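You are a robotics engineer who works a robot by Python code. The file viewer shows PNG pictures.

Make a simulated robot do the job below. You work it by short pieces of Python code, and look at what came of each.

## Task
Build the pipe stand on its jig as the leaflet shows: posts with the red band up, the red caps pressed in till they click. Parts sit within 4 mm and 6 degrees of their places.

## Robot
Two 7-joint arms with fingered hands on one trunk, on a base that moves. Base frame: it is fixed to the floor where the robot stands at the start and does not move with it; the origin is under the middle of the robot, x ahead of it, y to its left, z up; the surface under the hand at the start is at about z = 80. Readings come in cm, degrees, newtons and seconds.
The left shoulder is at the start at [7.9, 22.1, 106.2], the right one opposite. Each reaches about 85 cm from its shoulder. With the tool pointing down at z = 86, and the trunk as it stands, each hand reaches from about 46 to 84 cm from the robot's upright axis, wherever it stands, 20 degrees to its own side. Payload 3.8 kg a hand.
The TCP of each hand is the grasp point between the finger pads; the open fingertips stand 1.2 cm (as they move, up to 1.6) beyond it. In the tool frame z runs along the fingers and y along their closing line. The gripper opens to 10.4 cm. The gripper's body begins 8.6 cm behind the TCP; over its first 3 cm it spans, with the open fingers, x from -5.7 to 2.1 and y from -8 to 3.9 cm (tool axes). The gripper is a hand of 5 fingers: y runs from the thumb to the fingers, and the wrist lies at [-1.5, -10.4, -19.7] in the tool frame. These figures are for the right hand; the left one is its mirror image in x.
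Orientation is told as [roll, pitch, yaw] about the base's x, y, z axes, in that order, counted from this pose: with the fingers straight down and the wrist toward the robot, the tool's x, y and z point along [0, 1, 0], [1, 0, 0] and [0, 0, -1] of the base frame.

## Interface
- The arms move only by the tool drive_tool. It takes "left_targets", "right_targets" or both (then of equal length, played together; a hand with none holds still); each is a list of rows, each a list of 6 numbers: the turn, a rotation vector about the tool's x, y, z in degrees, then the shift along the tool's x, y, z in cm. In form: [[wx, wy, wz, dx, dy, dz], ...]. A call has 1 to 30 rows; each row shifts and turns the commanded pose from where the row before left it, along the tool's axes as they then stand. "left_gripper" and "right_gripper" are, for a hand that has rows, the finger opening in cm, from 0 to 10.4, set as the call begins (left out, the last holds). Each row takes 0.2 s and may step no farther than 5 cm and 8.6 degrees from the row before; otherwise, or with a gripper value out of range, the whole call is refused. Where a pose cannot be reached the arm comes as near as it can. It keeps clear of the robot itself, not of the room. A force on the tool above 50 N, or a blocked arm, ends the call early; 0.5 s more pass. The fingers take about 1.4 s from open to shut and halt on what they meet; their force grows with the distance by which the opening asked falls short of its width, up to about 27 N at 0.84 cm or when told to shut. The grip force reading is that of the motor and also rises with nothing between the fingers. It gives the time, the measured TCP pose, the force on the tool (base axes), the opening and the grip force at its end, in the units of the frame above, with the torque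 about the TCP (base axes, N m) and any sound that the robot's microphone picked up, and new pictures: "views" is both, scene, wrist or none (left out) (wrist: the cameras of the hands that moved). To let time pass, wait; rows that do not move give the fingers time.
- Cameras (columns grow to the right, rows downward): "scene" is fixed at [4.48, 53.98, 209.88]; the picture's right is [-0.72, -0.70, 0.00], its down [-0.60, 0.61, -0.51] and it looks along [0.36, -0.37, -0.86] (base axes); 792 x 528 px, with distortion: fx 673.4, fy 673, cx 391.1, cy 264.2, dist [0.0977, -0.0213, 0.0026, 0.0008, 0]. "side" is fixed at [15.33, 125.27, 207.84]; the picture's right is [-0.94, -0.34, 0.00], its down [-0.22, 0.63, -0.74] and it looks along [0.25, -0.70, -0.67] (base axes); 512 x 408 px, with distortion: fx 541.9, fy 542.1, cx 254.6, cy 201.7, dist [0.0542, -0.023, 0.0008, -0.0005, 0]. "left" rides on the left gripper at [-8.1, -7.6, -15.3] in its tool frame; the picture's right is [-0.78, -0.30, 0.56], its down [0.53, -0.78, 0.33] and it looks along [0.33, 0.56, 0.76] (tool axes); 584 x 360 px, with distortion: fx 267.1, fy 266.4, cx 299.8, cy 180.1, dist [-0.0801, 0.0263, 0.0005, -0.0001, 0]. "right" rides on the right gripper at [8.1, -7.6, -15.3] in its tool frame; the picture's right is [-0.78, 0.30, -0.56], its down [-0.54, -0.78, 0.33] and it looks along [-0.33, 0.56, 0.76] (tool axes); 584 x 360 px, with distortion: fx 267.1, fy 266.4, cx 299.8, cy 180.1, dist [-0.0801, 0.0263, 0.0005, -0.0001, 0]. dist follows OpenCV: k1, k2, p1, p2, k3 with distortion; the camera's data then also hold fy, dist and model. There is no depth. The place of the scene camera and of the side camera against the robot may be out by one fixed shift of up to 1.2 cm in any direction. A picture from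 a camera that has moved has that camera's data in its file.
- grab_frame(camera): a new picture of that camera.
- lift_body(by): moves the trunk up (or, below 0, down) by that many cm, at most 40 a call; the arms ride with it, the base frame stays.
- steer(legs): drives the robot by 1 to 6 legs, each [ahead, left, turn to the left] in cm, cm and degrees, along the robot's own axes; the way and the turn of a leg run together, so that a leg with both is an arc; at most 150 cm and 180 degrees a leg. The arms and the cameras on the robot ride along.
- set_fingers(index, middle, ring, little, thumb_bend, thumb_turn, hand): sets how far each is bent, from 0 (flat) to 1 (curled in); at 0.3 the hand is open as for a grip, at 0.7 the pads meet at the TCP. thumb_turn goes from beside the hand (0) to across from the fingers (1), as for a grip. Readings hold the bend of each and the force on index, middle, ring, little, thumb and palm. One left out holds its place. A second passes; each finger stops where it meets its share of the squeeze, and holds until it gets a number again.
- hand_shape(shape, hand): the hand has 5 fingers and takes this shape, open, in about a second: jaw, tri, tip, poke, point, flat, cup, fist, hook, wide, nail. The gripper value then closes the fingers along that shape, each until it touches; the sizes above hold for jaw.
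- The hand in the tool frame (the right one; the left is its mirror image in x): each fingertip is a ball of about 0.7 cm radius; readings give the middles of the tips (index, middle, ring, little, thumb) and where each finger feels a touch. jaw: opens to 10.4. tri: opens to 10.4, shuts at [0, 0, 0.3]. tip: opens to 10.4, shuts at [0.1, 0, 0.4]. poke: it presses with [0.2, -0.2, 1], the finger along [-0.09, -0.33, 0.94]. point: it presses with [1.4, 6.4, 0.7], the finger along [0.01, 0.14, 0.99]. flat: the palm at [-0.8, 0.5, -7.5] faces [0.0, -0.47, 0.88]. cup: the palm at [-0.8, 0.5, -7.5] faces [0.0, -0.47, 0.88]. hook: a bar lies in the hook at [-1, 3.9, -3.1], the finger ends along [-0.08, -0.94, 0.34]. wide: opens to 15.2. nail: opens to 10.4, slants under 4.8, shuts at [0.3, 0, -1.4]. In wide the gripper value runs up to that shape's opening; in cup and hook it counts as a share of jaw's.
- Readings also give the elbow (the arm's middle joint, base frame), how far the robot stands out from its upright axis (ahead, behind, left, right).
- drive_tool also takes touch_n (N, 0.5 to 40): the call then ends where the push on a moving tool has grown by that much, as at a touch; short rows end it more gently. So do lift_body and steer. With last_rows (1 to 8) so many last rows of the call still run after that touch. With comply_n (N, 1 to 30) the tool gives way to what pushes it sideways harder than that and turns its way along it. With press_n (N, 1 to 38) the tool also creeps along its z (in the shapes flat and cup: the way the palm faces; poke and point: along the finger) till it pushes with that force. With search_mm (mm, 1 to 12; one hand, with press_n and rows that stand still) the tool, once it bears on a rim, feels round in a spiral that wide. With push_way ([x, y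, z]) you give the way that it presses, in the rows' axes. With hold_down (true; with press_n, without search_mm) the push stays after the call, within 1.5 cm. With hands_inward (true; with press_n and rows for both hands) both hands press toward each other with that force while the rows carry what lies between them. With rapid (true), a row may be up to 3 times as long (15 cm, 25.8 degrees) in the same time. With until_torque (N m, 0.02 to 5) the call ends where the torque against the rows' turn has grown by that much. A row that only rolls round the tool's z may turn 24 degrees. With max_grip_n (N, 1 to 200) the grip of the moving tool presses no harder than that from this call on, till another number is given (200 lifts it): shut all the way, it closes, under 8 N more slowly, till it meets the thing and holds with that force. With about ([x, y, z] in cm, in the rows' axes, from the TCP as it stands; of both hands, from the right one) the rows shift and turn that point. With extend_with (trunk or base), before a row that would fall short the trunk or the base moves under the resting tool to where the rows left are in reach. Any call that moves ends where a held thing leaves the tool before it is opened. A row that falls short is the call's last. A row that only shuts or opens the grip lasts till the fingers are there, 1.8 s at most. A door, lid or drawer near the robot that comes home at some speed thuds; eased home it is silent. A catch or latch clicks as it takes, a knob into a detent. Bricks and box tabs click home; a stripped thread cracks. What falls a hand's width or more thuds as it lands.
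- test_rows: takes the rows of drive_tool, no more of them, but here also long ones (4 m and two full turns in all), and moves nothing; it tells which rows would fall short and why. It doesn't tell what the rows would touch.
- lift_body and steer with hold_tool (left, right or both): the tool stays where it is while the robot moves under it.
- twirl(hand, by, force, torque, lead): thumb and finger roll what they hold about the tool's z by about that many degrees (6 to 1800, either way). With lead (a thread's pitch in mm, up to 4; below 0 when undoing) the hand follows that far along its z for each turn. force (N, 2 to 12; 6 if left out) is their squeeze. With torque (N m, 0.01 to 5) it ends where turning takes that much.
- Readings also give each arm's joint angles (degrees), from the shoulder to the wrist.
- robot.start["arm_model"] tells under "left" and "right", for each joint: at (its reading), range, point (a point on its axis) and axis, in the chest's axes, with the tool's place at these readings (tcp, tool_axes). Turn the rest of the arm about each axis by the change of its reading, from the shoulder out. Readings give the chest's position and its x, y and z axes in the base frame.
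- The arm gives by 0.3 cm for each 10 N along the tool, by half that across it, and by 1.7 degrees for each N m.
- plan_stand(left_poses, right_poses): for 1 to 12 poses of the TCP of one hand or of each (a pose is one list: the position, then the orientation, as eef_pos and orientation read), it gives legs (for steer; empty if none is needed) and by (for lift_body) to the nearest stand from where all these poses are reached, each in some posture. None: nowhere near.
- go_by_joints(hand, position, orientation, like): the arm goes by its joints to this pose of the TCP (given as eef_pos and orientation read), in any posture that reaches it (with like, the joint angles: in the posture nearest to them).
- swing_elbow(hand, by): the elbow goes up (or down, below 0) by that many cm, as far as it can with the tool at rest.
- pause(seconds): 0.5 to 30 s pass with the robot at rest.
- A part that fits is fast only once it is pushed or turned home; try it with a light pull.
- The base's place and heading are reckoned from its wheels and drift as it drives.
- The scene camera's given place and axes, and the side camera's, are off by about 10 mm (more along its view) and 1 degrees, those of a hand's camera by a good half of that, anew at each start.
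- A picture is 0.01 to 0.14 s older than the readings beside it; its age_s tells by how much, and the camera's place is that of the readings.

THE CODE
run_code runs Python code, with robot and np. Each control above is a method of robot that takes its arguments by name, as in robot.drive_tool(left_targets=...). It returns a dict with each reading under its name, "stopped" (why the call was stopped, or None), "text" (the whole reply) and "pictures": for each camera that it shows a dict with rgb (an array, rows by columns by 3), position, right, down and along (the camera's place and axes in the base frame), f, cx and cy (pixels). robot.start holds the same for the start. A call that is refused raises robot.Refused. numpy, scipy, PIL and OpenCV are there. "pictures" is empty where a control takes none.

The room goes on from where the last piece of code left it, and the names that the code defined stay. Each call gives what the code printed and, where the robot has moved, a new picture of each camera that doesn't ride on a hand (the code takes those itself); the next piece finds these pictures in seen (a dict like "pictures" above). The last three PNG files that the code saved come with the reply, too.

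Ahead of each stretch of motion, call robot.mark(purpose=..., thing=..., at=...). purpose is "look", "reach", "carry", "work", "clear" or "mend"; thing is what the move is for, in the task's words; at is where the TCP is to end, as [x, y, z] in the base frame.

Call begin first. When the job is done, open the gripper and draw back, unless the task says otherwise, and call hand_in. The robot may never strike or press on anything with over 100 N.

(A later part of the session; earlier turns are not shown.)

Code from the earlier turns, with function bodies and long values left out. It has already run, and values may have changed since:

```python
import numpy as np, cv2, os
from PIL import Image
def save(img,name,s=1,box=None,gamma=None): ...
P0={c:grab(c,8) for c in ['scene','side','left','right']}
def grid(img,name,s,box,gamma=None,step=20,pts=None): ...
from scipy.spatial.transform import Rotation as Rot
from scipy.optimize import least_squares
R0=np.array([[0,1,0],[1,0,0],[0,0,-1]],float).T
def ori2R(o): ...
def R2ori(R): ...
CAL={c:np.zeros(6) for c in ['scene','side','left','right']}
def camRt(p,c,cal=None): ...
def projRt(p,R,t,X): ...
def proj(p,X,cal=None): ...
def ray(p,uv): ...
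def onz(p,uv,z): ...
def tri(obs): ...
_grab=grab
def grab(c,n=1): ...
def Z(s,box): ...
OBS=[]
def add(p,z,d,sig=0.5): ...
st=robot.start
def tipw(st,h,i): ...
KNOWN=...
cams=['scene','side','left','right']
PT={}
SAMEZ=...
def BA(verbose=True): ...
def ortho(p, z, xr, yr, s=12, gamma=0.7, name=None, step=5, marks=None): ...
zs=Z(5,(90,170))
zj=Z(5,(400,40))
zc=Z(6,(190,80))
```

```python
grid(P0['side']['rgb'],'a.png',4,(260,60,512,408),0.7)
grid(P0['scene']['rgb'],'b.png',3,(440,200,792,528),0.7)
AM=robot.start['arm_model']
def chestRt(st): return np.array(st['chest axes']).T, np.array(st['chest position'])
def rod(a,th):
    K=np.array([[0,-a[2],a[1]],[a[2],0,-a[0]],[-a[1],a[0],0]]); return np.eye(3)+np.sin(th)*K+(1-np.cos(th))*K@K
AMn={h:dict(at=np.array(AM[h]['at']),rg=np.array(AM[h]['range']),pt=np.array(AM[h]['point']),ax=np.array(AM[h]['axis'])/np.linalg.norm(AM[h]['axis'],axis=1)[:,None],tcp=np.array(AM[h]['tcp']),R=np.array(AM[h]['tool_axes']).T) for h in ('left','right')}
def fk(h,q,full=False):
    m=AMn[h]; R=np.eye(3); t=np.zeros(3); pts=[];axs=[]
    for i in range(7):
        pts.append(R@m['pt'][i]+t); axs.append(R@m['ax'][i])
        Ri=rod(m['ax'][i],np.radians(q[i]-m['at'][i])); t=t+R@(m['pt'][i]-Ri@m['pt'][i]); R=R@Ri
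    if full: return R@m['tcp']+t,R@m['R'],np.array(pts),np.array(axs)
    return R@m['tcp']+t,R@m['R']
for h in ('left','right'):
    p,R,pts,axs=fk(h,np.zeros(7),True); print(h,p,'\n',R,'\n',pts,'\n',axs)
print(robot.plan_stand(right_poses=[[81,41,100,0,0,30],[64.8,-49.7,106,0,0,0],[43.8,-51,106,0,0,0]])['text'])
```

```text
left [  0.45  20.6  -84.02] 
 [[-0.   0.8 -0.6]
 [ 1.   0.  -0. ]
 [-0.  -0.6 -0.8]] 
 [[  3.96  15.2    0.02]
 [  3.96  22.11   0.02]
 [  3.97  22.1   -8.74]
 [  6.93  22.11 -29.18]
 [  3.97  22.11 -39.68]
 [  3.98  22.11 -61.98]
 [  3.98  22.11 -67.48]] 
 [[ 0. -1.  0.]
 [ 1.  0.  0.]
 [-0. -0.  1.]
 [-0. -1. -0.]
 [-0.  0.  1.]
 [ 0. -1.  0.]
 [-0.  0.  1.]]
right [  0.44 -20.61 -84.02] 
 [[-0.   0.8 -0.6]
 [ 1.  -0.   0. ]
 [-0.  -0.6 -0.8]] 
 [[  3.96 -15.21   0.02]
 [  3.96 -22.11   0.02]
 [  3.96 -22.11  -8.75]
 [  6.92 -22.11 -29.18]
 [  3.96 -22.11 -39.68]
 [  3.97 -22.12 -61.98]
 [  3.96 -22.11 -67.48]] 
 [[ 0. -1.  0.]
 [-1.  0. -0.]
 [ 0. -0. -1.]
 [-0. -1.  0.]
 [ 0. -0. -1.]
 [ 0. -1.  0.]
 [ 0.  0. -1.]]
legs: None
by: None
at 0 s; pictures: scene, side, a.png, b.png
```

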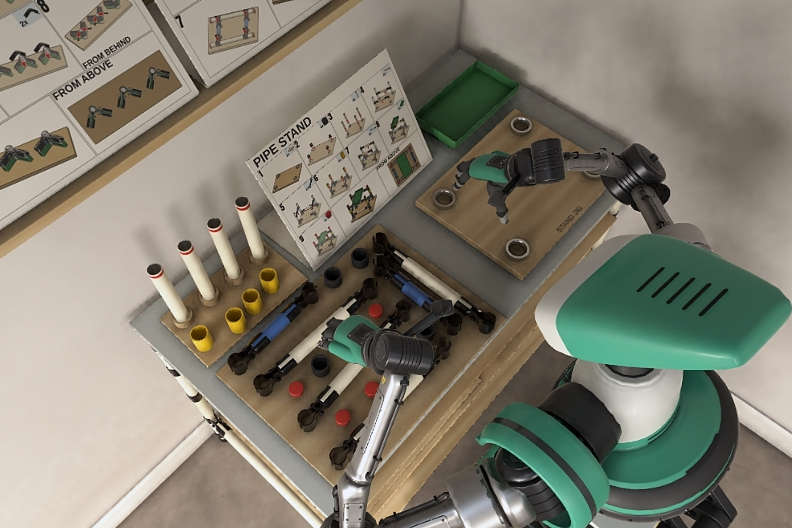

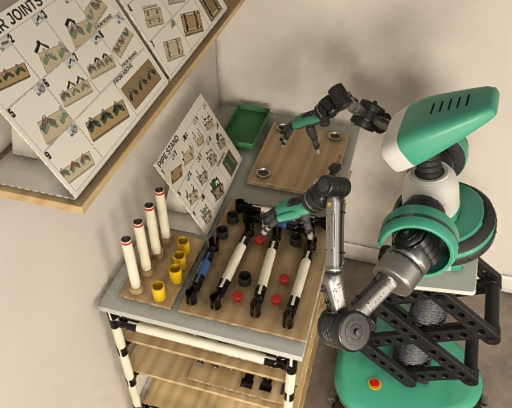

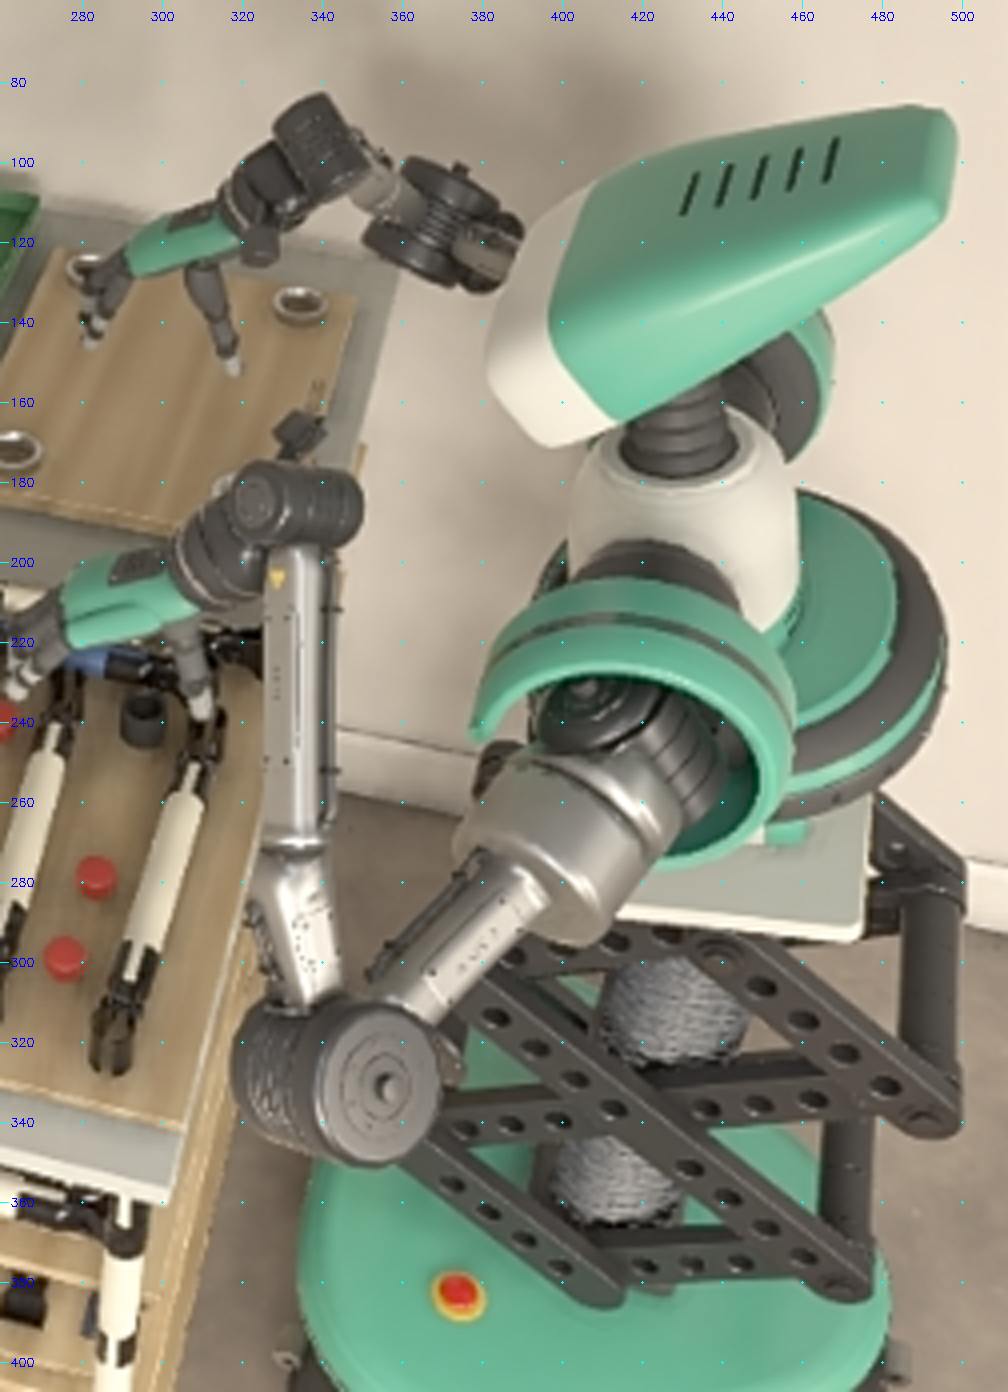

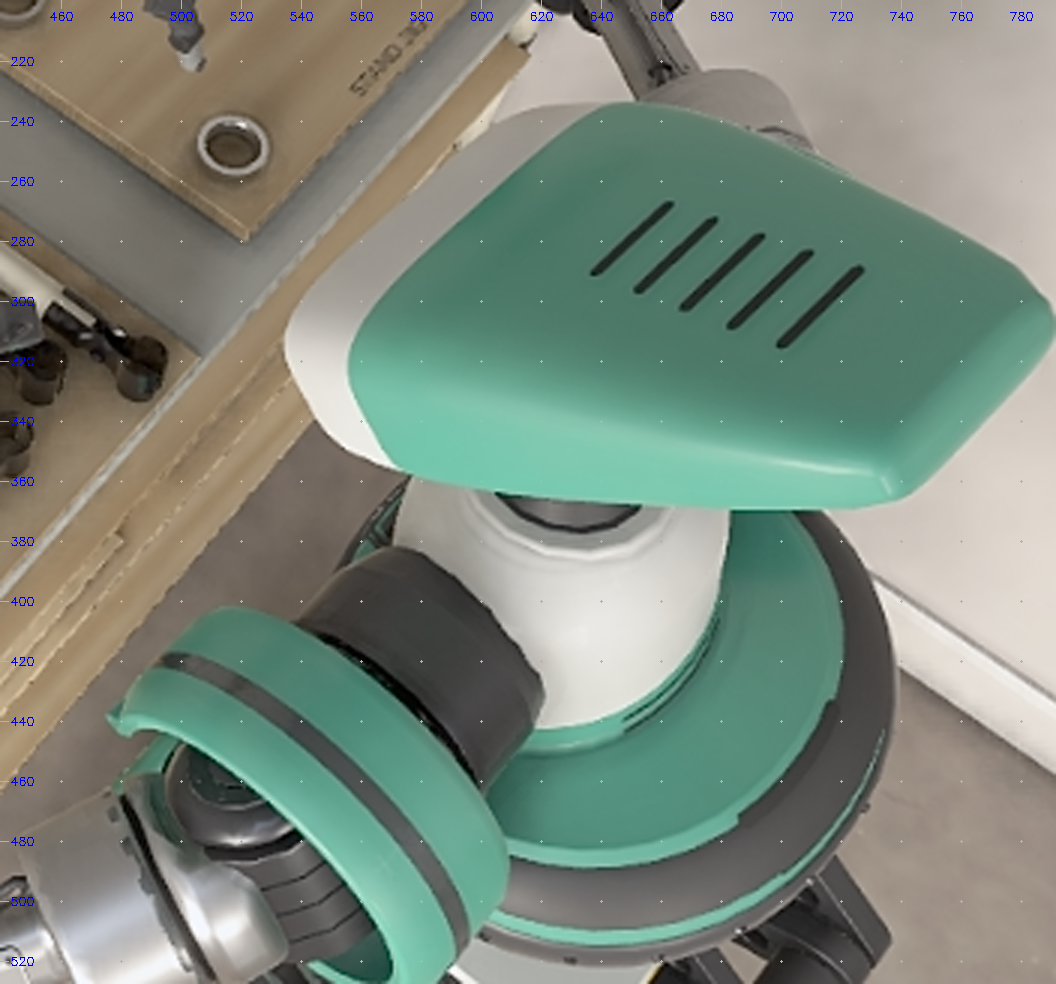

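```python
print('wall floor line',onz(P0['scene'],(738,423),0),onz(P0['scene'],(792,458),0))
print('back wall floor line',onz(P0['scene'],(130,507),0),onz(P0['scene'],(205,442),0))
zs2=Z(4,(260,60))
for z in (15,20,25,30):
    print(z,[onz(P0['side'],zs2(*a),z)[:2] for a in [(298,1270),(315,1170),(320,1360),(888,1300),(780,1130)]],[onz(P0['left'],a,z)[:2] for a in [(584,300),(530,312),(505,340),(505,360)]])
# shelf front edge
for z in (115,120,125,130,135):
    print(z,onz(P0['scene'],(0,252),z),onz(P0['scene'],(360,3),z),onz(P0['side'],(80,207),z),onz(P0['side'],(240,3),z))
a=ortho(P0['side'],25,(-45,60),(-50,60),6); b=ortho(P0['left'],25,(-45,60),(-50,60),6)
Image.fromarray(np.hstack([a,b])).save('a.png')
```

```text
wall floor line [-22.28 -68.52   0.  ] [-38.46 -70.23   0.  ]
back wall floor line [89.41 79.92 -0.  ] [89.3  53.45  0.  ]
15 [array([22.32, 10.24]), array([23.21, -1.04]), array([18.3 , 18.48]), array([-31.14,  -6.09]), array([-20.21, -21.85])] [array([22.37, -1.97]), array([23.83, 10.83]), array([19.58, 20.91]), array([15.23, 23.9 ])]
20 [array([22.14, 13.21]), array([23.01,  2.23]), array([18.23, 21.24]), array([-29.93,  -2.69]), array([-19.28, -18.04])] [array([22.86, -1.02]), array([24.25, 11.18]), array([20.21, 20.78]), array([16.06, 23.63])]
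25 [array([21.97, 16.19]), array([22.81,  5.49]), array([18.16, 24.  ]), array([-28.71,   0.7 ]), array([-18.35, -14.23])] [array([23.36, -0.07]), array([24.68, 11.52]), array([20.84, 20.64]), array([16.9 , 23.36])]
30 [array([21.79, 19.16]), array([22.61,  8.76]), array([18.09, 26.76]), array([-27.5,   4.1]), array([-17.42, -10.43])] [array([23.85,  0.89]), array([25.11, 11.87]), array([21.46, 20.51]), array([17.73, 23.08])]
115 [ 91.74  58.09 115.  ] [ 95.23 -25.62 115.  ] [ 88.91  45.69 115.  ] [ 95.53 -84.54 115.  ]
120 [ 87.16  57.88 120.  ] [ 90.47 -21.44 120.  ] [ 84.94  49.96 120.  ] [ 91.21 -73.22 120.  ]
125 [ 82.59  57.67 125.  ] [ 85.71 -17.26 125.  ] [ 80.97  54.23 125.  ] [ 86.88 -61.9  125.  ]
130 [ 78.02  57.46 130.  ] [ 80.96 -13.08 130.  ] [ 77.   58.5 130. ] [ 82.55 -50.58 130.  ]
135 [ 73.45  57.25 135.  ] [ 76.2  -8.9 135. ] [ 73.04  62.77 135.  ] [ 78.23 -39.26 135.  ]
at 0 s; pictures: a.png
```

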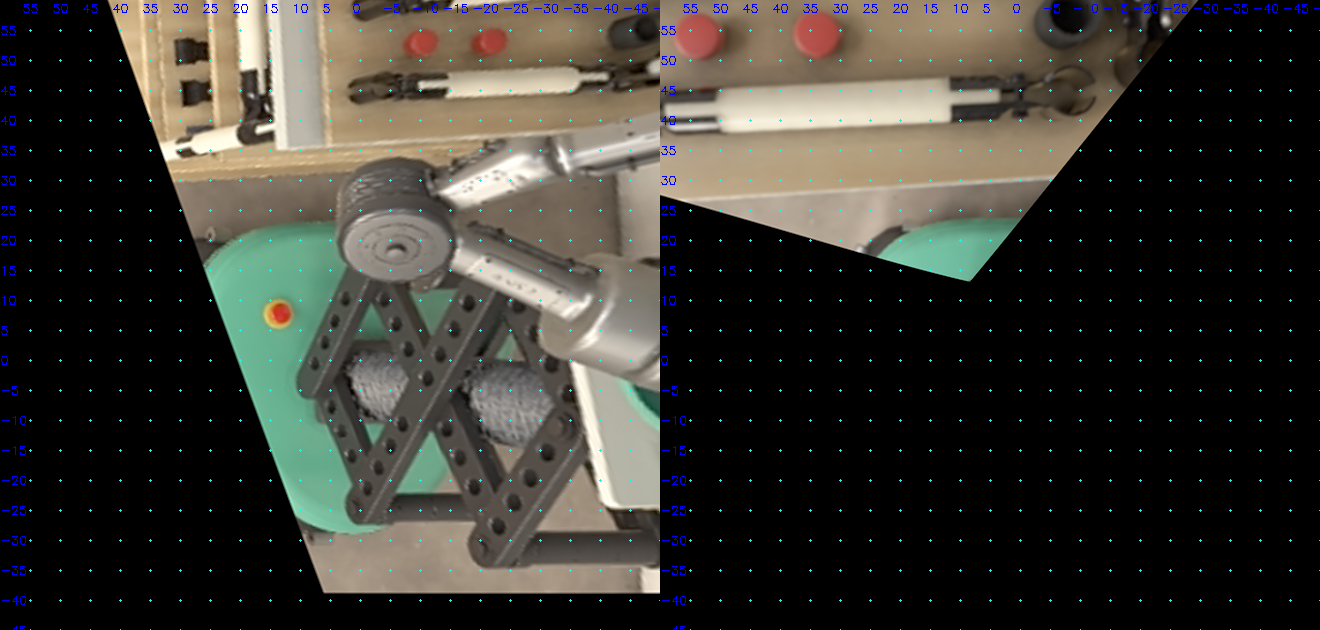

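```python
import time
t0=time.time()
for z in (70,84,100,115,130,145):
    out=[]
    for x in (66,70,74,78,82,86):
        r=robot.plan_stand(right_poses=[[x,-20.6,z,0,0,0]])
        out.append((x,r.get('legs'),r.get('by')))
    print(z,out)
print(time.time()-t0)
r=robot.test_rows(right_targets=[[0,0,0,0,40,0]]); print(r['text'])
```

```text
70 [(66, [], -10.0), (70, [], -10.0), (74, [[7.5, 0.0, 0.0]], -10.0), (78, [[7.5, 0.0, 0.0]], -10.0), (82, [[7.5, 0.0, 0.0], [0.0, 0.0, 15.0]], -10.0), (86, [[7.5, 0.0, 0.0], [0.0, 0.0, 15.0]], -10.0)]
84 [(66, [], 0.0), (70, [], -10.0), (74, [[7.5, 0.0, 0.0]], 0.0), (78, [[7.5, 0.0, 0.0]], -10.0), (82, [[7.5, 0.0, 0.0], [0.0, 0.0, 15.0]], -10.0), (86, [[7.5, 0.0, 0.0], [0.0, 0.0, 15.0]], -10.0)]
100 [(66, [], 0.0), (70, [[7.5, 0.0, 0.0]], 0.0), (74, [[7.5, 0.0, 0.0]], 0.0), (78, [[7.5, 0.0, 0.0], [0.0, 0.0, 15.0]], 0.0), (82, [[7.5, 0.0, 0.0], [0.0, 0.0, 15.0]], 0.0), (86, [[7.5, 0.0, 0.0], [0.0, 0.0, 15.0]], 0.0)]
115 [(66, [[7.5, 0.0, 0.0]], 0.0), (70, [[7.5, 0.0, 0.0], [0.0, 0.0, 15.0]], 0.0), (74, [[7.5, 0.0, 0.0], [0.0, 0.0, 15.0]], 10.0), (78, [[0.0, 0.0, 60.0]], 20.0), (82, [[0.0, -7.5, 0.0], [0.0, 0.0, 60.0]], 20.0), (86, [[0.0, -7.5, 0.0], [0.0, 0.0, 60.0]], 20.0)]
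130 [(66, [[7.5, 0.0, 0.0]], 30.0), (70, [[7.5, 0.0, 0.0], [0.0, 0.0, 15.0]], 20.0), (74, [[7.5, 0.0, 0.0], [0.0, 0.0, 15.0]], 30.0), (78, [[0.0, -7.5, 0.0], [0.0, 0.0, 60.0]], 30.0), (82, [[0.0, -7.5, 0.0], [0.0, 0.0, 60.0]], 30.0), (86, [[0.0, -7.5, 0.0], [0.0, 0.0, 60.0]], 30.0)]
145 [(66, [[7.5, 0.0, 0.0], [0.0, 0.0, 15.0]], 30.0), (70, [[0.0, 0.0, 60.0]], 30.0), (74, [[0.0, -7.5, 0.0], [0.0, 0.0, 60.0]], 30.0), (78, [[0.0, -7.5, 0.0], [0.0, 0.0, 60.0]], 30.0), (82, [[0.0, -7.5, 0.0], [0.0, 0.0, 60.0]], 30.0), (86, None, None)]
13.998524904251099
right hand would fall short: row 1 (row 1: the arm is stretched; short by 10.2 cm and 0.0 degrees; no clear posture reaches the last pose from here; it does with the base 20.0 cm ahead and 0.0 to the left; with extend_with the robot looks for a place from which the rows are in reach)
right fingertips at the last pose, as now bent (base frame): [[93.8, -12.1, 102.9], [93.9, -13.8, 102.8], [93.9, -15.5, 103.2], [93.7, -17.0, 105.1], [82.1, -12.7, 103.0]]
at 0 s; pictures: scene, side
```

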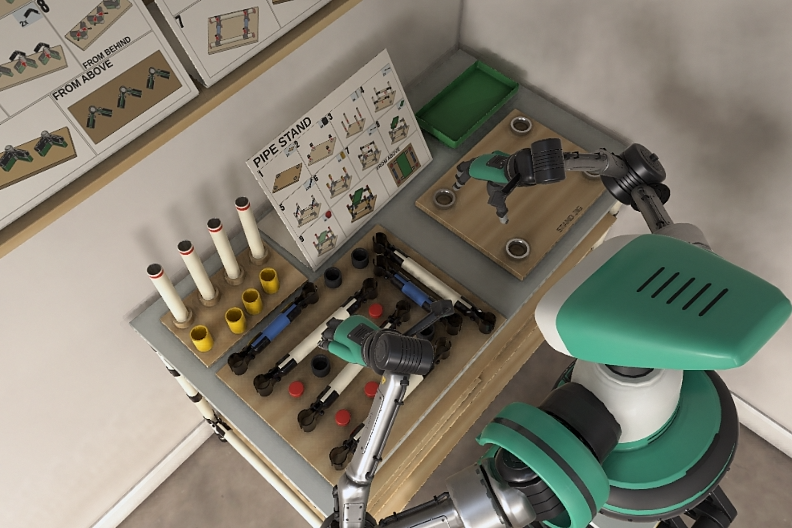

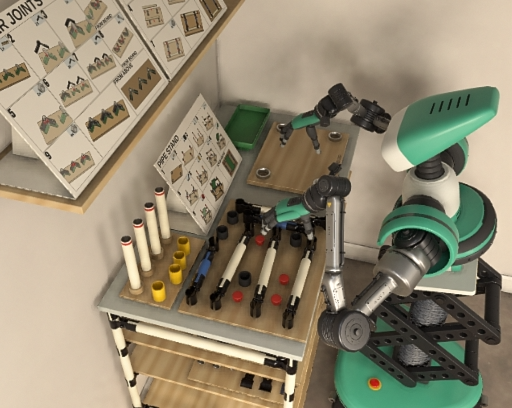

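```python
def RY(a): return Rot.from_rotvec(np.outer(np.atleast_1d(a),[0,1,0])).as_matrix()
GEO={}
for h in ('left','right'):
    p,R,pts,axs=fk(h,np.zeros(7),True)
    GEO[h]=dict(S=pts[1],E=pts[3]-pts[1],W=pts[5]-pts[3],Rt=R,w=R.T@(pts[5]-p),sg=1 if h=='left' else -1)
SW=np.radians(np.arange(-180,180,6.))
def ik_all(h,pc,Rc):
    g=GEO[h]; Wp=pc+Rc@g['w']-g['S']; d=np.linalg.norm(Wp)
    E,W=g['E'],g['W']; a=np.hypot(E[0],E[2]); b=np.hypot(W[0],W[2])
    if d>a+b-1e-3: return None
    off=np.arctan2(E[0],-E[2])-np.arctan2(W[0],-W[2])
    q4=np.arccos(np.clip((d*d-a*a-b*b)/(2*a*b),-1,1))+off
    R4=RY(-q4)[0]; v=E+R4@W; u=Wp/d; v=v/np.linalg.norm(v)
    ax=np.cross(v,u); R1=Rot.from_rotvec(ax/np.linalg.norm(ax)*np.arccos(np.clip(v@u,-1,1)))
    Rs=Rot.from_rotvec(np.outer(SW,u))*R1
    e=Rs.as_euler('YXZ',degrees=True); s=g['sg']
    Rw=Rot.from_matrix(np.einsum('nji,jk->nik',Rs.as_matrix()@R4,Rc@g['Rt'].T)); w=Rw.as_euler('ZYZ',degrees=True)
    out=[];el=Rs.apply(E)+g['S']
    wr=lambda x:(x+180)%360-180
    for e_ in (e,np.c_[wr(e[:,0]+180),wr(180-e[:,1]),wr(e[:,2]+180)]):
      for w_ in (w,np.c_[wr(w[:,0]+180),-w[:,1],wr(w[:,2]+180)]):
        out.append(np.c_[-e_[:,0],s*e_[:,1],s*e_[:,2],np.full(len(SW),np.degrees(q4)),s*w_[:,0],-w_[:,1],s*w_[:,2]])
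    Q=np.vstack(out); rg=AMn[h]['rg']; mg=np.minimum(Q-rg[:,0],rg[:,1]-Q).min(1)
    return Q,np.tile(el,(4,1)),mg,d
pc,Rc=fk('right',AMn['right']['at']); Q,el,mg,d=ik_all('right',pc,Rc)
i=np.abs(Q-AMn['right']['at']).sum(1).argmin(); print(Q[i],AMn['right']['at'],d)
def chest(stand,lift,tilt=None):
    if tilt is None: tilt=max(0,14.06-lift*0.7)
    Rz=Rot.from_euler('z',stand[2],degrees=True).as_matrix(); Rc=Rz@RY(np.radians(tilt))[0]
    return Rc,np.array([stand[0],stand[1],107.23+lift])+Rz@np.array([16.5*np.sin(np.radians(tilt)),0,0])
def feas(h,stand,lift,p,R,dmax=60.5,tilt=None,zel=96):
    Rc,tc=chest(stand,lift,tilt); r=ik_all(h,Rc.T@(np.array(p)-tc),Rc.T@R)
    if r is None or r[3]>dmax: return None
    Q,el,mg,d=r; ew=el@Rc.T+tc
    ok=(mg>4)&(Q[:,5]<0)&(ew[:,1]>-55)&((ew[:,0]<26)|(ew[:,2]>zel))&(np.hypot(el[:,0]-0,el[:,1])>22)
    return (Q[ok],ew[ok],d) if ok.any() else None
PT['SNR']=PT['SFR']+PT['SNL']-PT['SFL']
Y=lambda y:ori2R([0,0,y])
TASK={}
for n in ['F1','F2','F3','F4','C1','C2','C3','C4']: TASK[n]=([PT[n][:2].tolist()+[z] for z in (83,92)],range(-30,91,30))
for n in ['Y1','Y2','Y3','Y4']: TASK[n]=([PT[n][:2].tolist()+[z] for z in (85,93)],range(0,61,15))
for n in ['P1','P2','P3','P4']: TASK[n]=([PT[n][:2].tolist()+[z] for z in (100,104)],range(0,61,15))
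for n in ['SFL','SFR','SNL','SNR']: TASK[n]=([PT[n][:2].tolist()+[z] for z in (97,110)],range(-90,61,15))
for n,xy,yw in [('W1',(36.4,23),[2]),('W2',(47.2,22.8),[6]),('W3',(57.3,24),[0]),('W4',(49.7,-1.6),[92,-88]),('B1',(65.5,29),[4]),('B2',(50,2.8),[92,-88])]: TASK[n]=([list(xy)+[z] for z in (83,92)],yw)
for n,a,b,yw in [('far','SFL','SFR',[3.6]),('near','SNL','SNR',[3.6]),('lft','SFL','SNL',[93.6,-86.4]),('rgt','SFR','SNR',[-86.4])]:
    TASK[n]=([((PT[a]+PT[b])/2)[:2].tolist()+[z] for z in (87,108)],yw)
def rep(stand,lifts=(-5,0,5,10,15,20,25,30)):
    s=''
    for n,(ps,yws) in TASK.items():
        s+='%s:%s '%(n,''.join('#' if any(all(feas('right',stand,l,p,Y(y)) is not None for p in ps) for y in yws) else '.' for l in lifts))
    print(stand,s)
t0=time.time()
for stand in [(4,0,3.6),(4,15,3.6),(0,15,30),(-1,12,45),(-1,8,60),(-1,2,75)]: rep(stand)
print(time.time()-t0)
```

```text
[  91.99   41.45  -45.45  122.88   62.85 -113.27   61.57] [  89.84   39.74  -43.03  122.88   60.97 -115.17   60.48] 34.987574521832364
(4, 0, 3.6) F1:#####... F2:#######. F3:#####... F4:######## C1:........ C2:######.. C3:######## C4:######## Y1:........ Y2:........ Y3:........ Y4:........ P1:........ P2:........ P3:........ P4:........ SFL:######## SFR:######## SNL:######## SNR:######## W1:######## W2:#######. W3:####.... W4:######## B1:........ B2:######## far:######## near:...##### lft:######## rgt:######## 
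(4, 15, 3.6) F1:######## F2:######## F3:######## F4:######## C1:######## C2:######## C3:######## C4:######## Y1:........ Y2:........ Y3:###..... Y4:####.... P1:........ P2:........ P3:........ P4:........ SFL:######## SFR:..####.. SNL:######## SNR:######## W1:######## W2:######## W3:######## W4:######## B1:#####... B2:######## far:#######. near:######## lft:######## rgt:#######. 
(0, 15, 30) F1:######## F2:######## F3:######## F4:..###### C1:######## C2:######## C3:######## C4:######## Y1:###..... Y2:#####... Y3:######.. Y4:######.. P1:........ P2:........ P3:........ P4:#####... SFL:######## SFR:...###.. SNL:######## SNR:######## W1:....#### W2:######## W3:######## W4:######## B1:#######. B2:######## far:######## near:######## lft:######## rgt:#######. 
(-1, 12, 45) F1:######## F2:######## F3:######## F4:....#### C1:######## C2:######## C3:######## C4:######## Y1:####.... Y2:######.. Y3:#######. Y4:#######. P1:........ P2:........ P3:######.. P4:######## SFL:######## SFR:..#####. SNL:######## SNR:######## W1:.....### W2:...##### W3:######## W4:######## B1:######## B2:######## far:######## near:.####### lft:######## rgt:#######. 
(-1, 8, 60) F1:######## F2:######## F3:######## F4:.....### C1:######## C2:######## C3:..###### C4:######## Y1:#####... Y2:#######. Y3:######## Y4:######## P1:........ P2:######.. P3:######## P4:######## SFL:######## SFR:..###### SNL:######## SNR:######## W1:......## W2:....#### W3:######## W4:######## B1:######## B2:######## far:######## near:..###### lft:######## rgt:######## 
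(-1, 2, 75) F1:######## F2:######## F3:######## F4:.....### C1:######## C2:######## C3:...##### C4:######## Y1:######.. Y2:######## Y3:######## Y4:######## P1:........ P2:#######. P3:######## P4:######## SFL:######## SFR:..###### SNL:######## SNR:######## W1:......## W2:.....### W3:######## W4:######## B1:######## B2:######## far:######## near:..###### lft:######## rgt:######## 
7.478586196899414
at 0 s; pictures: none, as the robot has not moved
```

```python
grid(P0['side']['rgb'],'a.png',5,(0,0,260,230),0.8)
grid(P0['scene']['rgb'],'b.png',3.5,(0,0,400,280),0.8)
```

```text
at 0 s; pictures: a.png, b.png
```

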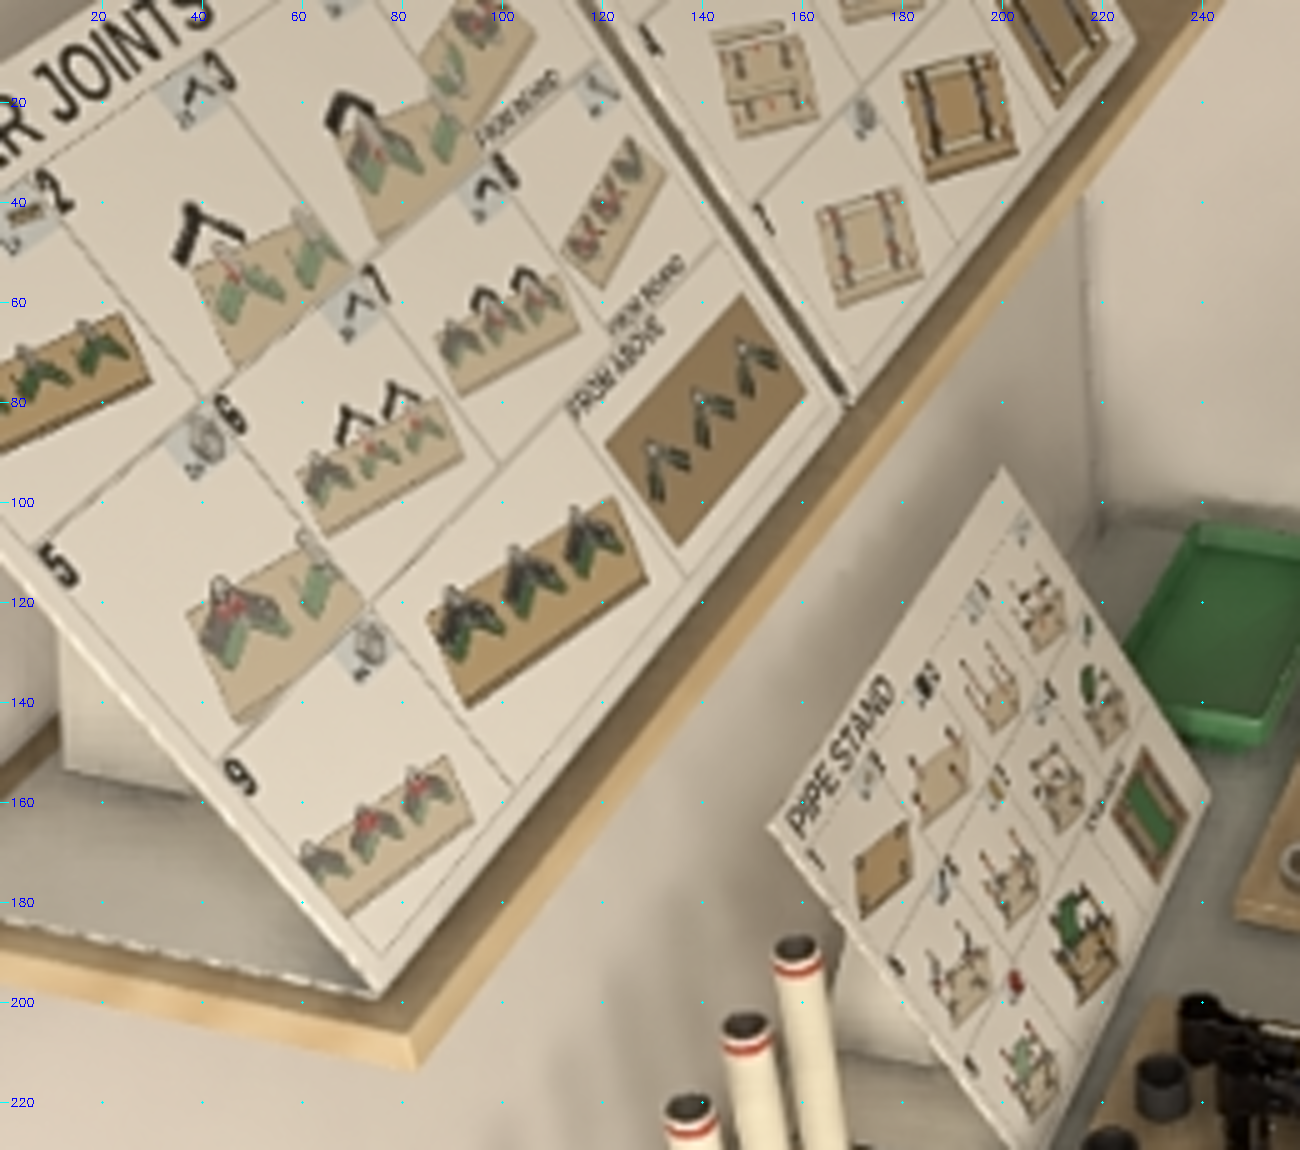

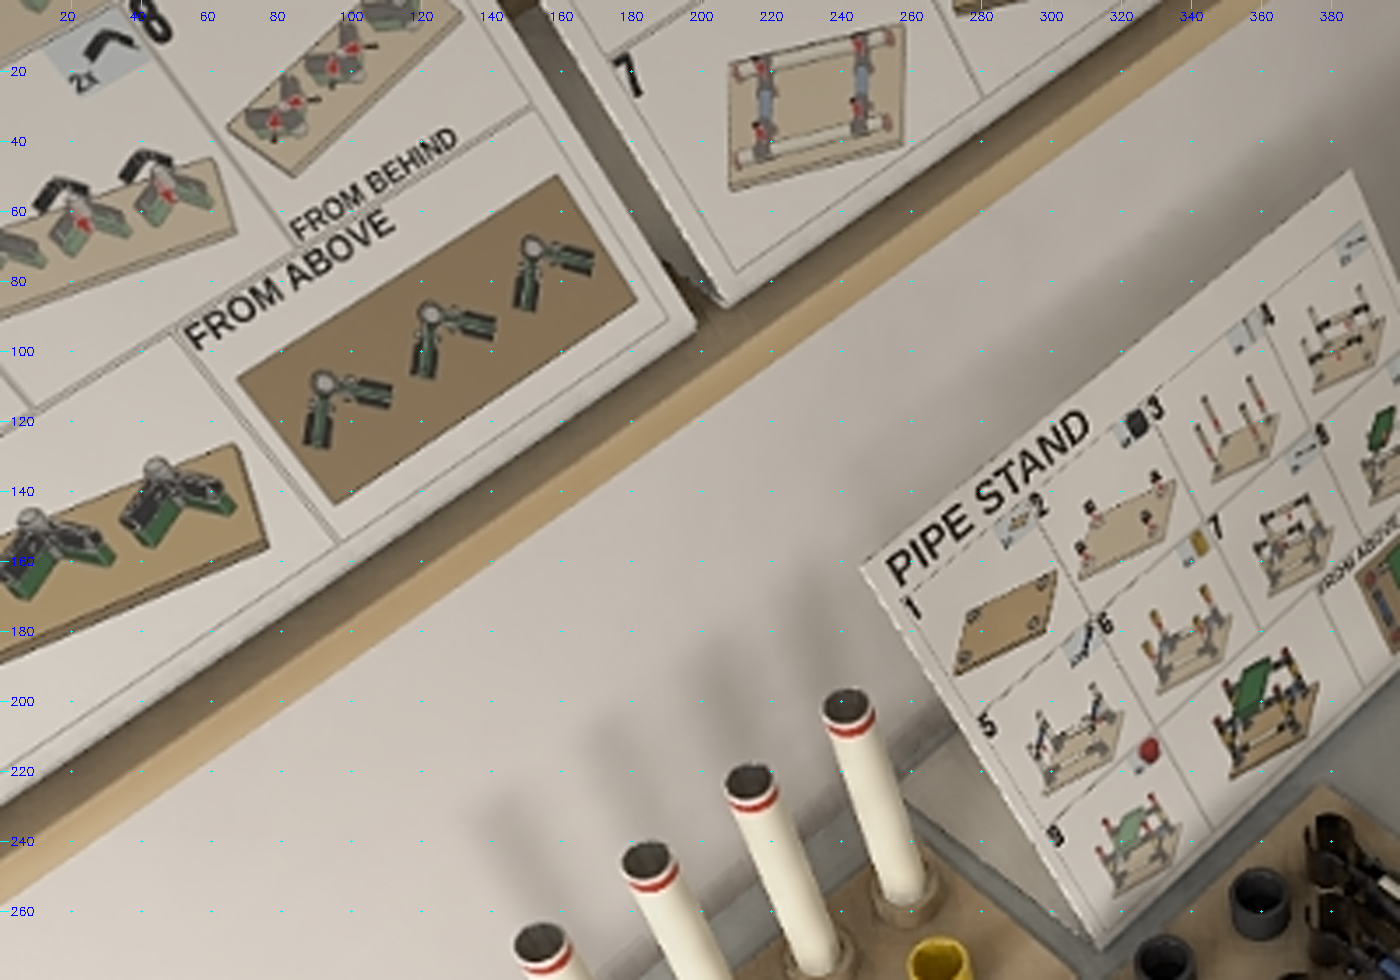

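```python
za=Z(5,(0,0)); zb=Z(3.5,(0,0))
q=tri([(P0['side'],za(843,408)),(P0['scene'],zb(697,327))]); print('leaflet corner',q)
print('shelf bottom corner',onz(P0['side'],za(415,1070),q[2]-2.3), onz(P0['scene'],zb(0,903),q[2]-2.3))
from scipy.ndimage import map_coordinates, gaussian_filter
def circ(c,r,n=72,ax=None):
    a=np.linspace(0,2*np.pi,n,endpoint=False)
    if ax is None: u,v=np.array([1.,0,0]),np.array([0,1.,0])
    else:
        ax=np.array(ax)/np.linalg.norm(ax); u=np.cross(ax,[0.3,1,0.1]);u/=np.linalg.norm(u);v=np.cross(ax,u)
    return np.array(c)+r*(np.outer(np.cos(a),u)+np.outer(np.sin(a),v))
def over(p,center,half,s,curves=(),gamma=0.6,dots=True):
    # crop round a 3D point, with projected curves
    uv=proj(p,center) if len(center)==3 else np.array(center)
    hw,hh=(half,half) if np.isscalar(half) else half
    M=np.array([[s,0,s*hw-s*uv[0]],[0,s,s*hh-s*uv[1]]])
    im=cv2.warpAffine(p['rgb'].astype(np.float32),M,(int(2*hw*s),int(2*hh*s)),flags=cv2.INTER_CUBIC)
    im=np.ascontiguousarray((255*(np.clip(im,0,255)/255)**gamma).astype(np.uint8))
    cols=[(255,0,255),(0,255,255),(0,255,0),(255,128,0),(60,60,255),(255,255,0)]
    for k,c in enumerate(curves):
        q=proj(p,c)*s+M[:,2]
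        for a in q:
            if np.abs(a).max()<1e4: cv2.circle(im,(int(round(a[0]*16)),int(round(a[1]*16))),18,cols[k%6],-1,cv2.LINE_AA,4)
    return im
def tile(ims,name,nc=3):
    h=max(i.shape[0] for i in ims); w=max(i.shape[1] for i in ims); nc=min(nc,len(ims)); nr=(len(ims)+nc-1)//nc
    o=np.zeros((nr*h,nc*w,3),np.uint8)
    for k,i in enumerate(ims): o[k//nc*h:k//nc*h+i.shape[0],k%nc*w:k%nc*w+i.shape[1]]=i
    Image.fromarray(o).save(name)
up=np.array([0,0,1.])
pr=P0['right']
tile([over(pr,PT['SNL'],28,9,[circ(PT['SNL'],2.45,40),circ(PT['SNL'],1.95,40),circ(PT['SNL']-1.2*up,1.95,40)]),
 over(pr,PT['SFL'],21,12,[circ(PT['SFL'],2.45,40),circ(PT['SFL'],1.95,40),circ(PT['SFL']-1.2*up,1.95,40)]),
 over(pr,PT['F1']-up,28,9,[circ(PT['F1'],1.85,40),circ(PT['F1'],1.42,40),circ(PT['F1']-3.1*up,1.85,40)]),
 over(P0['left'],PT['F4']-up,28,9,[circ(PT['F4'],1.85,40),circ(PT['F4'],1.42,40),circ(PT['F4']-3.1*up,1.85,40)]),
 over(pr,PT['C4'],28,9,[circ(PT['C4'],1.5,40),circ(PT['C4']-0.5*up,1.5,40),circ(PT['C4']-2*up,1.2,40)]),
 over(P0['scene'],PT['Y2']-2*up,18,14,[circ(PT['Y2'],1.85,40),circ(PT['Y2'],1.5,40),circ(PT['Y2']-5.2*up,1.85,40)])],'a.png')
```

```text
leaflet corner [ 71.45  25.51 142.55]
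shelf bottom corner [ 67.49  68.58 140.25] [ 67.95  57.45 140.25]
at 0 s; pictures: a.png
```

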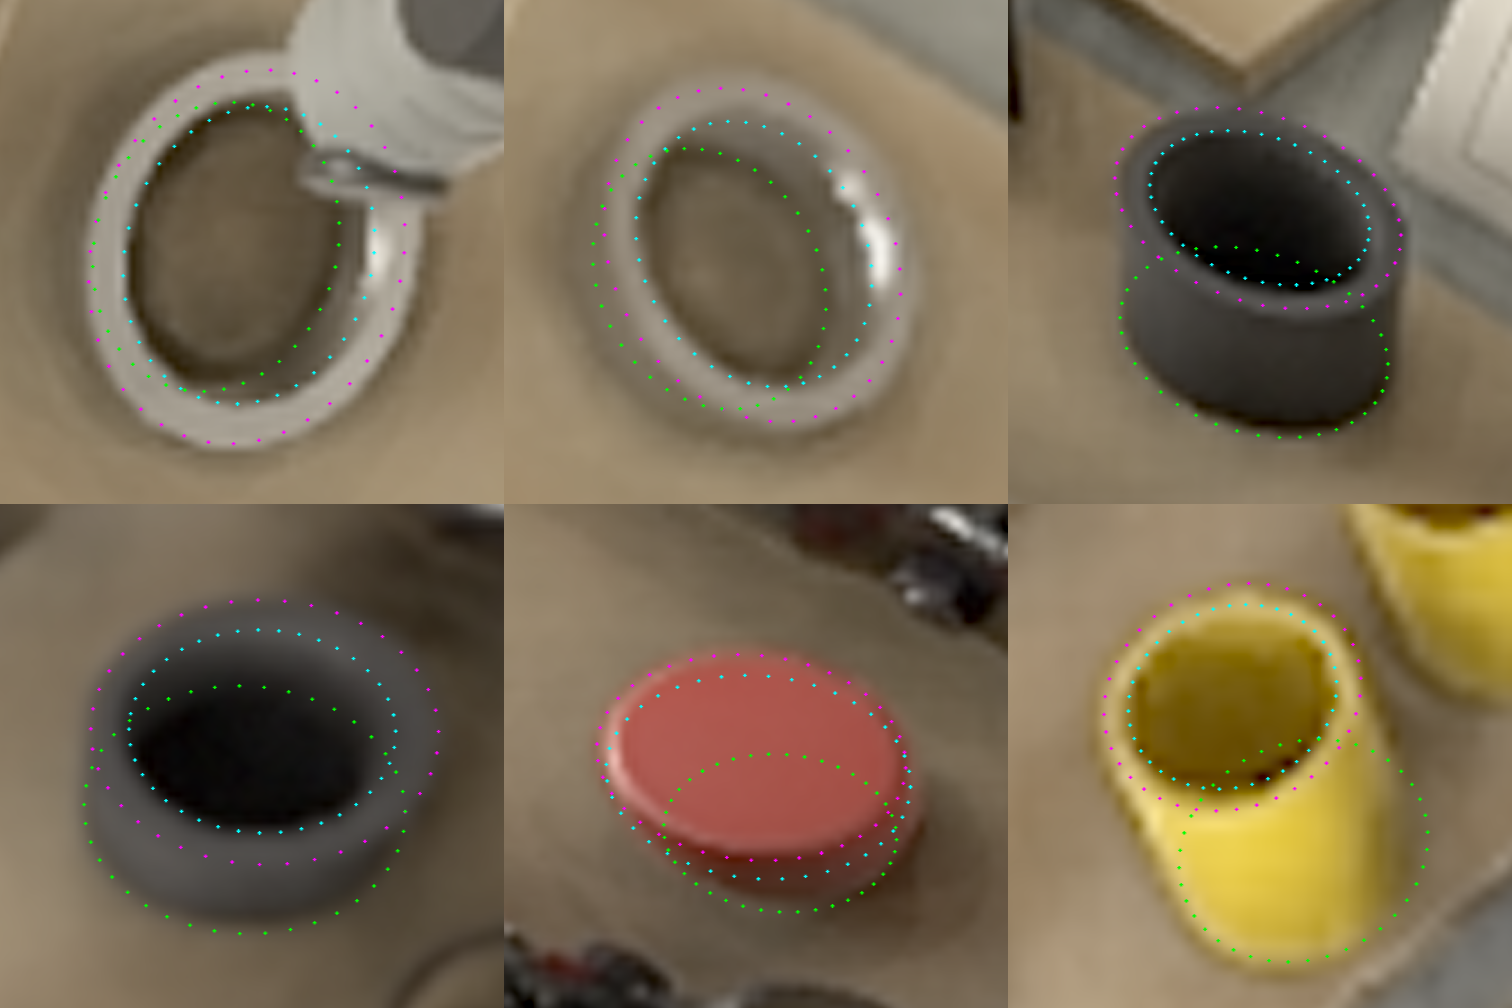

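```python
robot.mark(purpose='reach',thing='feet',at=[48.1,-12.6,119.1])
ST=robot.lift_body(by=16)
print(ST['text'])
P1={c:grab(c,4) for c in cams}
save(P1['right']['rgb'],'a.png',2,gamma=0.7)
save(P1['left']['rgb'],'b.png',2,gamma=0.7)
```

```text
t: 2.5
left_eef_pos: [40.24, 26.01, 120.62]
left_orientation: [0.1, -0.3, 0.0]
left_wrist_force: [0.1, 0.0, 0.4]
left_ft_torque: [0.02, 0.02, 0.02]
left_width: 10.38
left_grasp_force: 0.1
left_shape: jaw
left_bend: [0.3, 0.3, 0.3, 0.3, 0.3, 0.97]
left_finger forces: [0.0, 0.1, 0.1, 0.1, 0.0, 0.1]
left_fingertips: [[-0.55, 5.8, 0.28], [1.1, 5.85, 0.37], [2.8, 5.95, -0.03], [4.3, 5.65, -1.9], [0.01, -5.94, 0.17]]
left_joint angles: [59.8, 62.9, -17.6, 128.9, 71.6, -108.3, 44.5]
left_elbow: [16.37, 47.61, 117.96]
right_eef_pos: [48.23, -12.71, 119.1]
right_orientation: [0.3, 0.0, 0.0]
right_wrist_force: [-0.6, -0.4, 0.1]
right_ft_torque: [0.0, 0.01, -0.03]
right_width: 10.35
right_grasp_force: 0.1
right_shape: jaw
right_bend: [0.3, 0.3, 0.3, 0.3, 0.3, 0.97]
right_finger forces: [0.0, 0.0, 0.0, 0.0, 0.0, 0.1]
right_fingertips: [[0.63, 5.76, 0.29], [-1.06, 5.89, 0.35], [-2.75, 5.93, -0.01], [-4.25, 5.72, -1.87], [0.03, -5.87, 0.23]]
right_joint angles: [72.5, 32.8, -38.6, 113.9, 49.2, -113.8, 50.2]
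right_elbow: [27.37, -36.45, 116.51]
trunk travel left (down, up): [-31.0, 14.6]
robot x, y, heading: [0.12, -0.06, -0.3]
stands out: [55.7, 31.6, 55.7, 43.9]
chest position: [-1.27, 0.02, 123.83]
chest axes: [[0.9983, 0.0, -0.059], [0.0, 1.0, 0.0], [0.059, 0.0, 0.9983]]
at 3 s; pictures: scene, side, a.png, b.png
```

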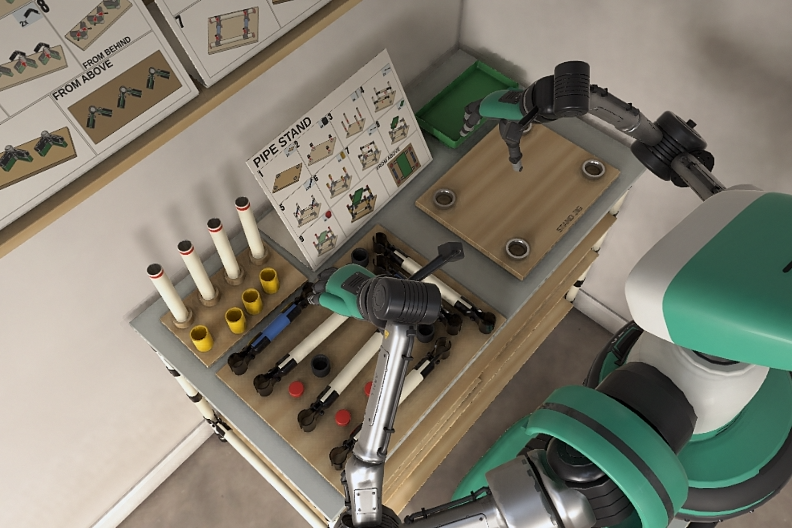

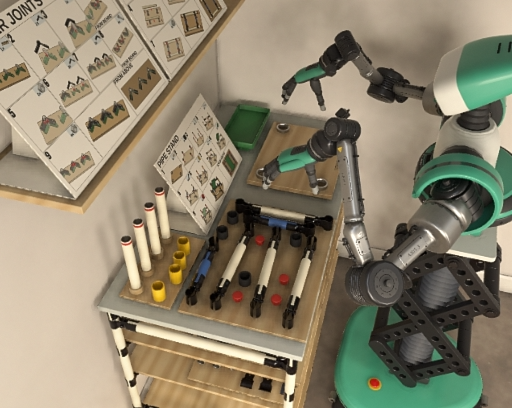

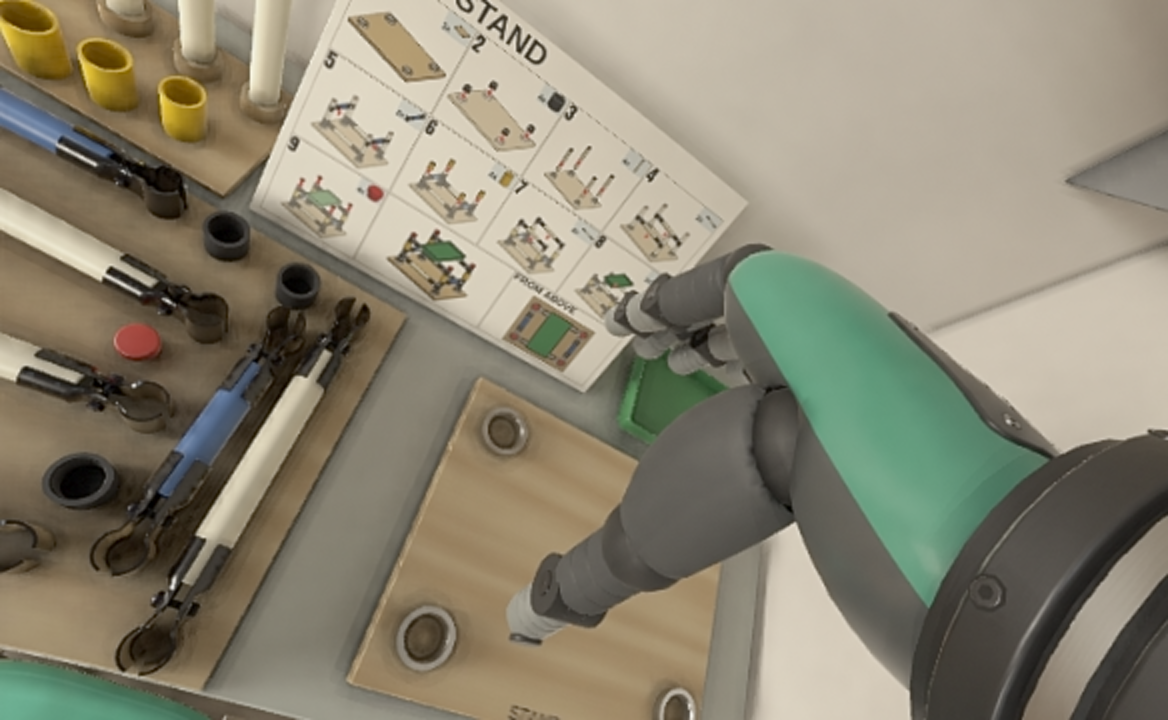

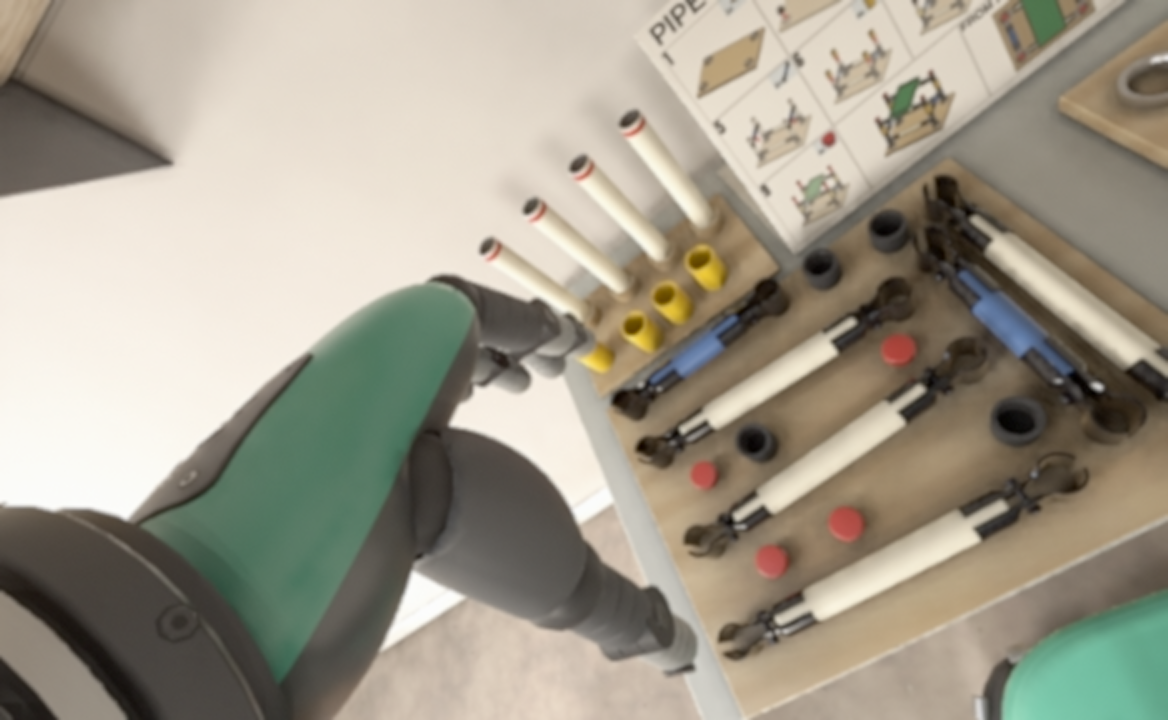

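```python
def chest(stand,lift,tilt=None):
    tilt=max(0,14.06-lift*0.667)
    Rz=Rot.from_euler('z',stand[2],degrees=True).as_matrix(); Rc=Rz@RY(np.radians(tilt))[0]
    return Rc,np.array([stand[0],stand[1],107.23+lift+28.7*(np.cos(np.radians(tilt))-0.97)*0.75])+Rz@np.array([-2.96+28.7*np.sin(np.radians(tilt)),0,0])
for stand in [(0,10,25),(-1,10,40),(-2,10,52),(-2,8,62),(-2,22,58)]: rep(stand)
for c,uv in (('left',(86,81)),('right',(533,90))):
    t,d=ray(P1[c],uv); s=(93-0.062*t[1]-t[0])/(d[0]+0.062*d[1]); print('bracket tip',c,t+s*d)
```

```text
(0, 10, 25) F1:#######. F2:######## F3:######## F4:.####### C1:#######. C2:######## C3:######## C4:######## Y1:........ Y2:###..... Y3:###..... Y4:####.... P1:........ P2:........ P3:........ P4:........ SFL:######## SFR:.######. SNL:######## SNR:######## W1:######## W2:######## W3:######## W4:######## B1:#####... B2:######## far:######## near:######## lft:######## rgt:######## 
(-1, 10, 40) F1:######## F2:######## F3:######## F4:...##### C1:######## C2:######## C3:######## C4:######## Y1:##...... Y2:####.... Y3:#####... Y4:#####... P1:........ P2:........ P3:........ P4:####.... SFL:######## SFR:.####### SNL:######## SNR:######## W1:...##### W2:.####### W3:######## W4:######## B1:######.. B2:######## far:######## near:######## lft:######## rgt:######## 
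(-2, 10, 52) F1:######## F2:######## F3:######## F4:....#### C1:######## C2:######## C3:.####### C4:######## Y1:####.... Y2:#####... Y3:######.. Y4:#######. P1:........ P2:........ P3:#####... P4:######.. SFL:######## SFR:...####. SNL:######## SNR:######## W1:.....### W2:...##### W3:######## W4:######## B1:######## B2:######## far:######## near:..###### lft:######## rgt:#######. 
(-2, 8, 62) F1:######## F2:######## F3:######## F4:....#### C1:######## C2:######## C3:..###### C4:######## Y1:####.... Y2:######.. Y3:#######. Y4:#######. P1:........ P2:####.... P3:######.. P4:######## SFL:######## SFR:...##### SNL:######## SNR:######## W1:.....### W2:....#### W3:######## W4:######## B1:######## B2:######## far:######## near:..###### lft:######## rgt:.####### 
(-2, 22, 58) F1:######## F2:######## F3:######## F4:######## C1:######## C2:....#### C3:.....### C4:######## Y1:#######. Y2:######## Y3:######## Y4:######## P1:######.. P2:######## P3:######## P4:######## SFL:######## SFR:........ SNL:######## SNR:....###. W1:.......# W2:......## W3:..###### W4:######## B1:######## B2:######## far:........ near:.####### lft:######## rgt:........ 
bracket tip left [ 89.45  57.22 128.34]
bracket tip right [ 95.99 -48.3  127.97]
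at 3 s; pictures: none, as the robot has not moved
```

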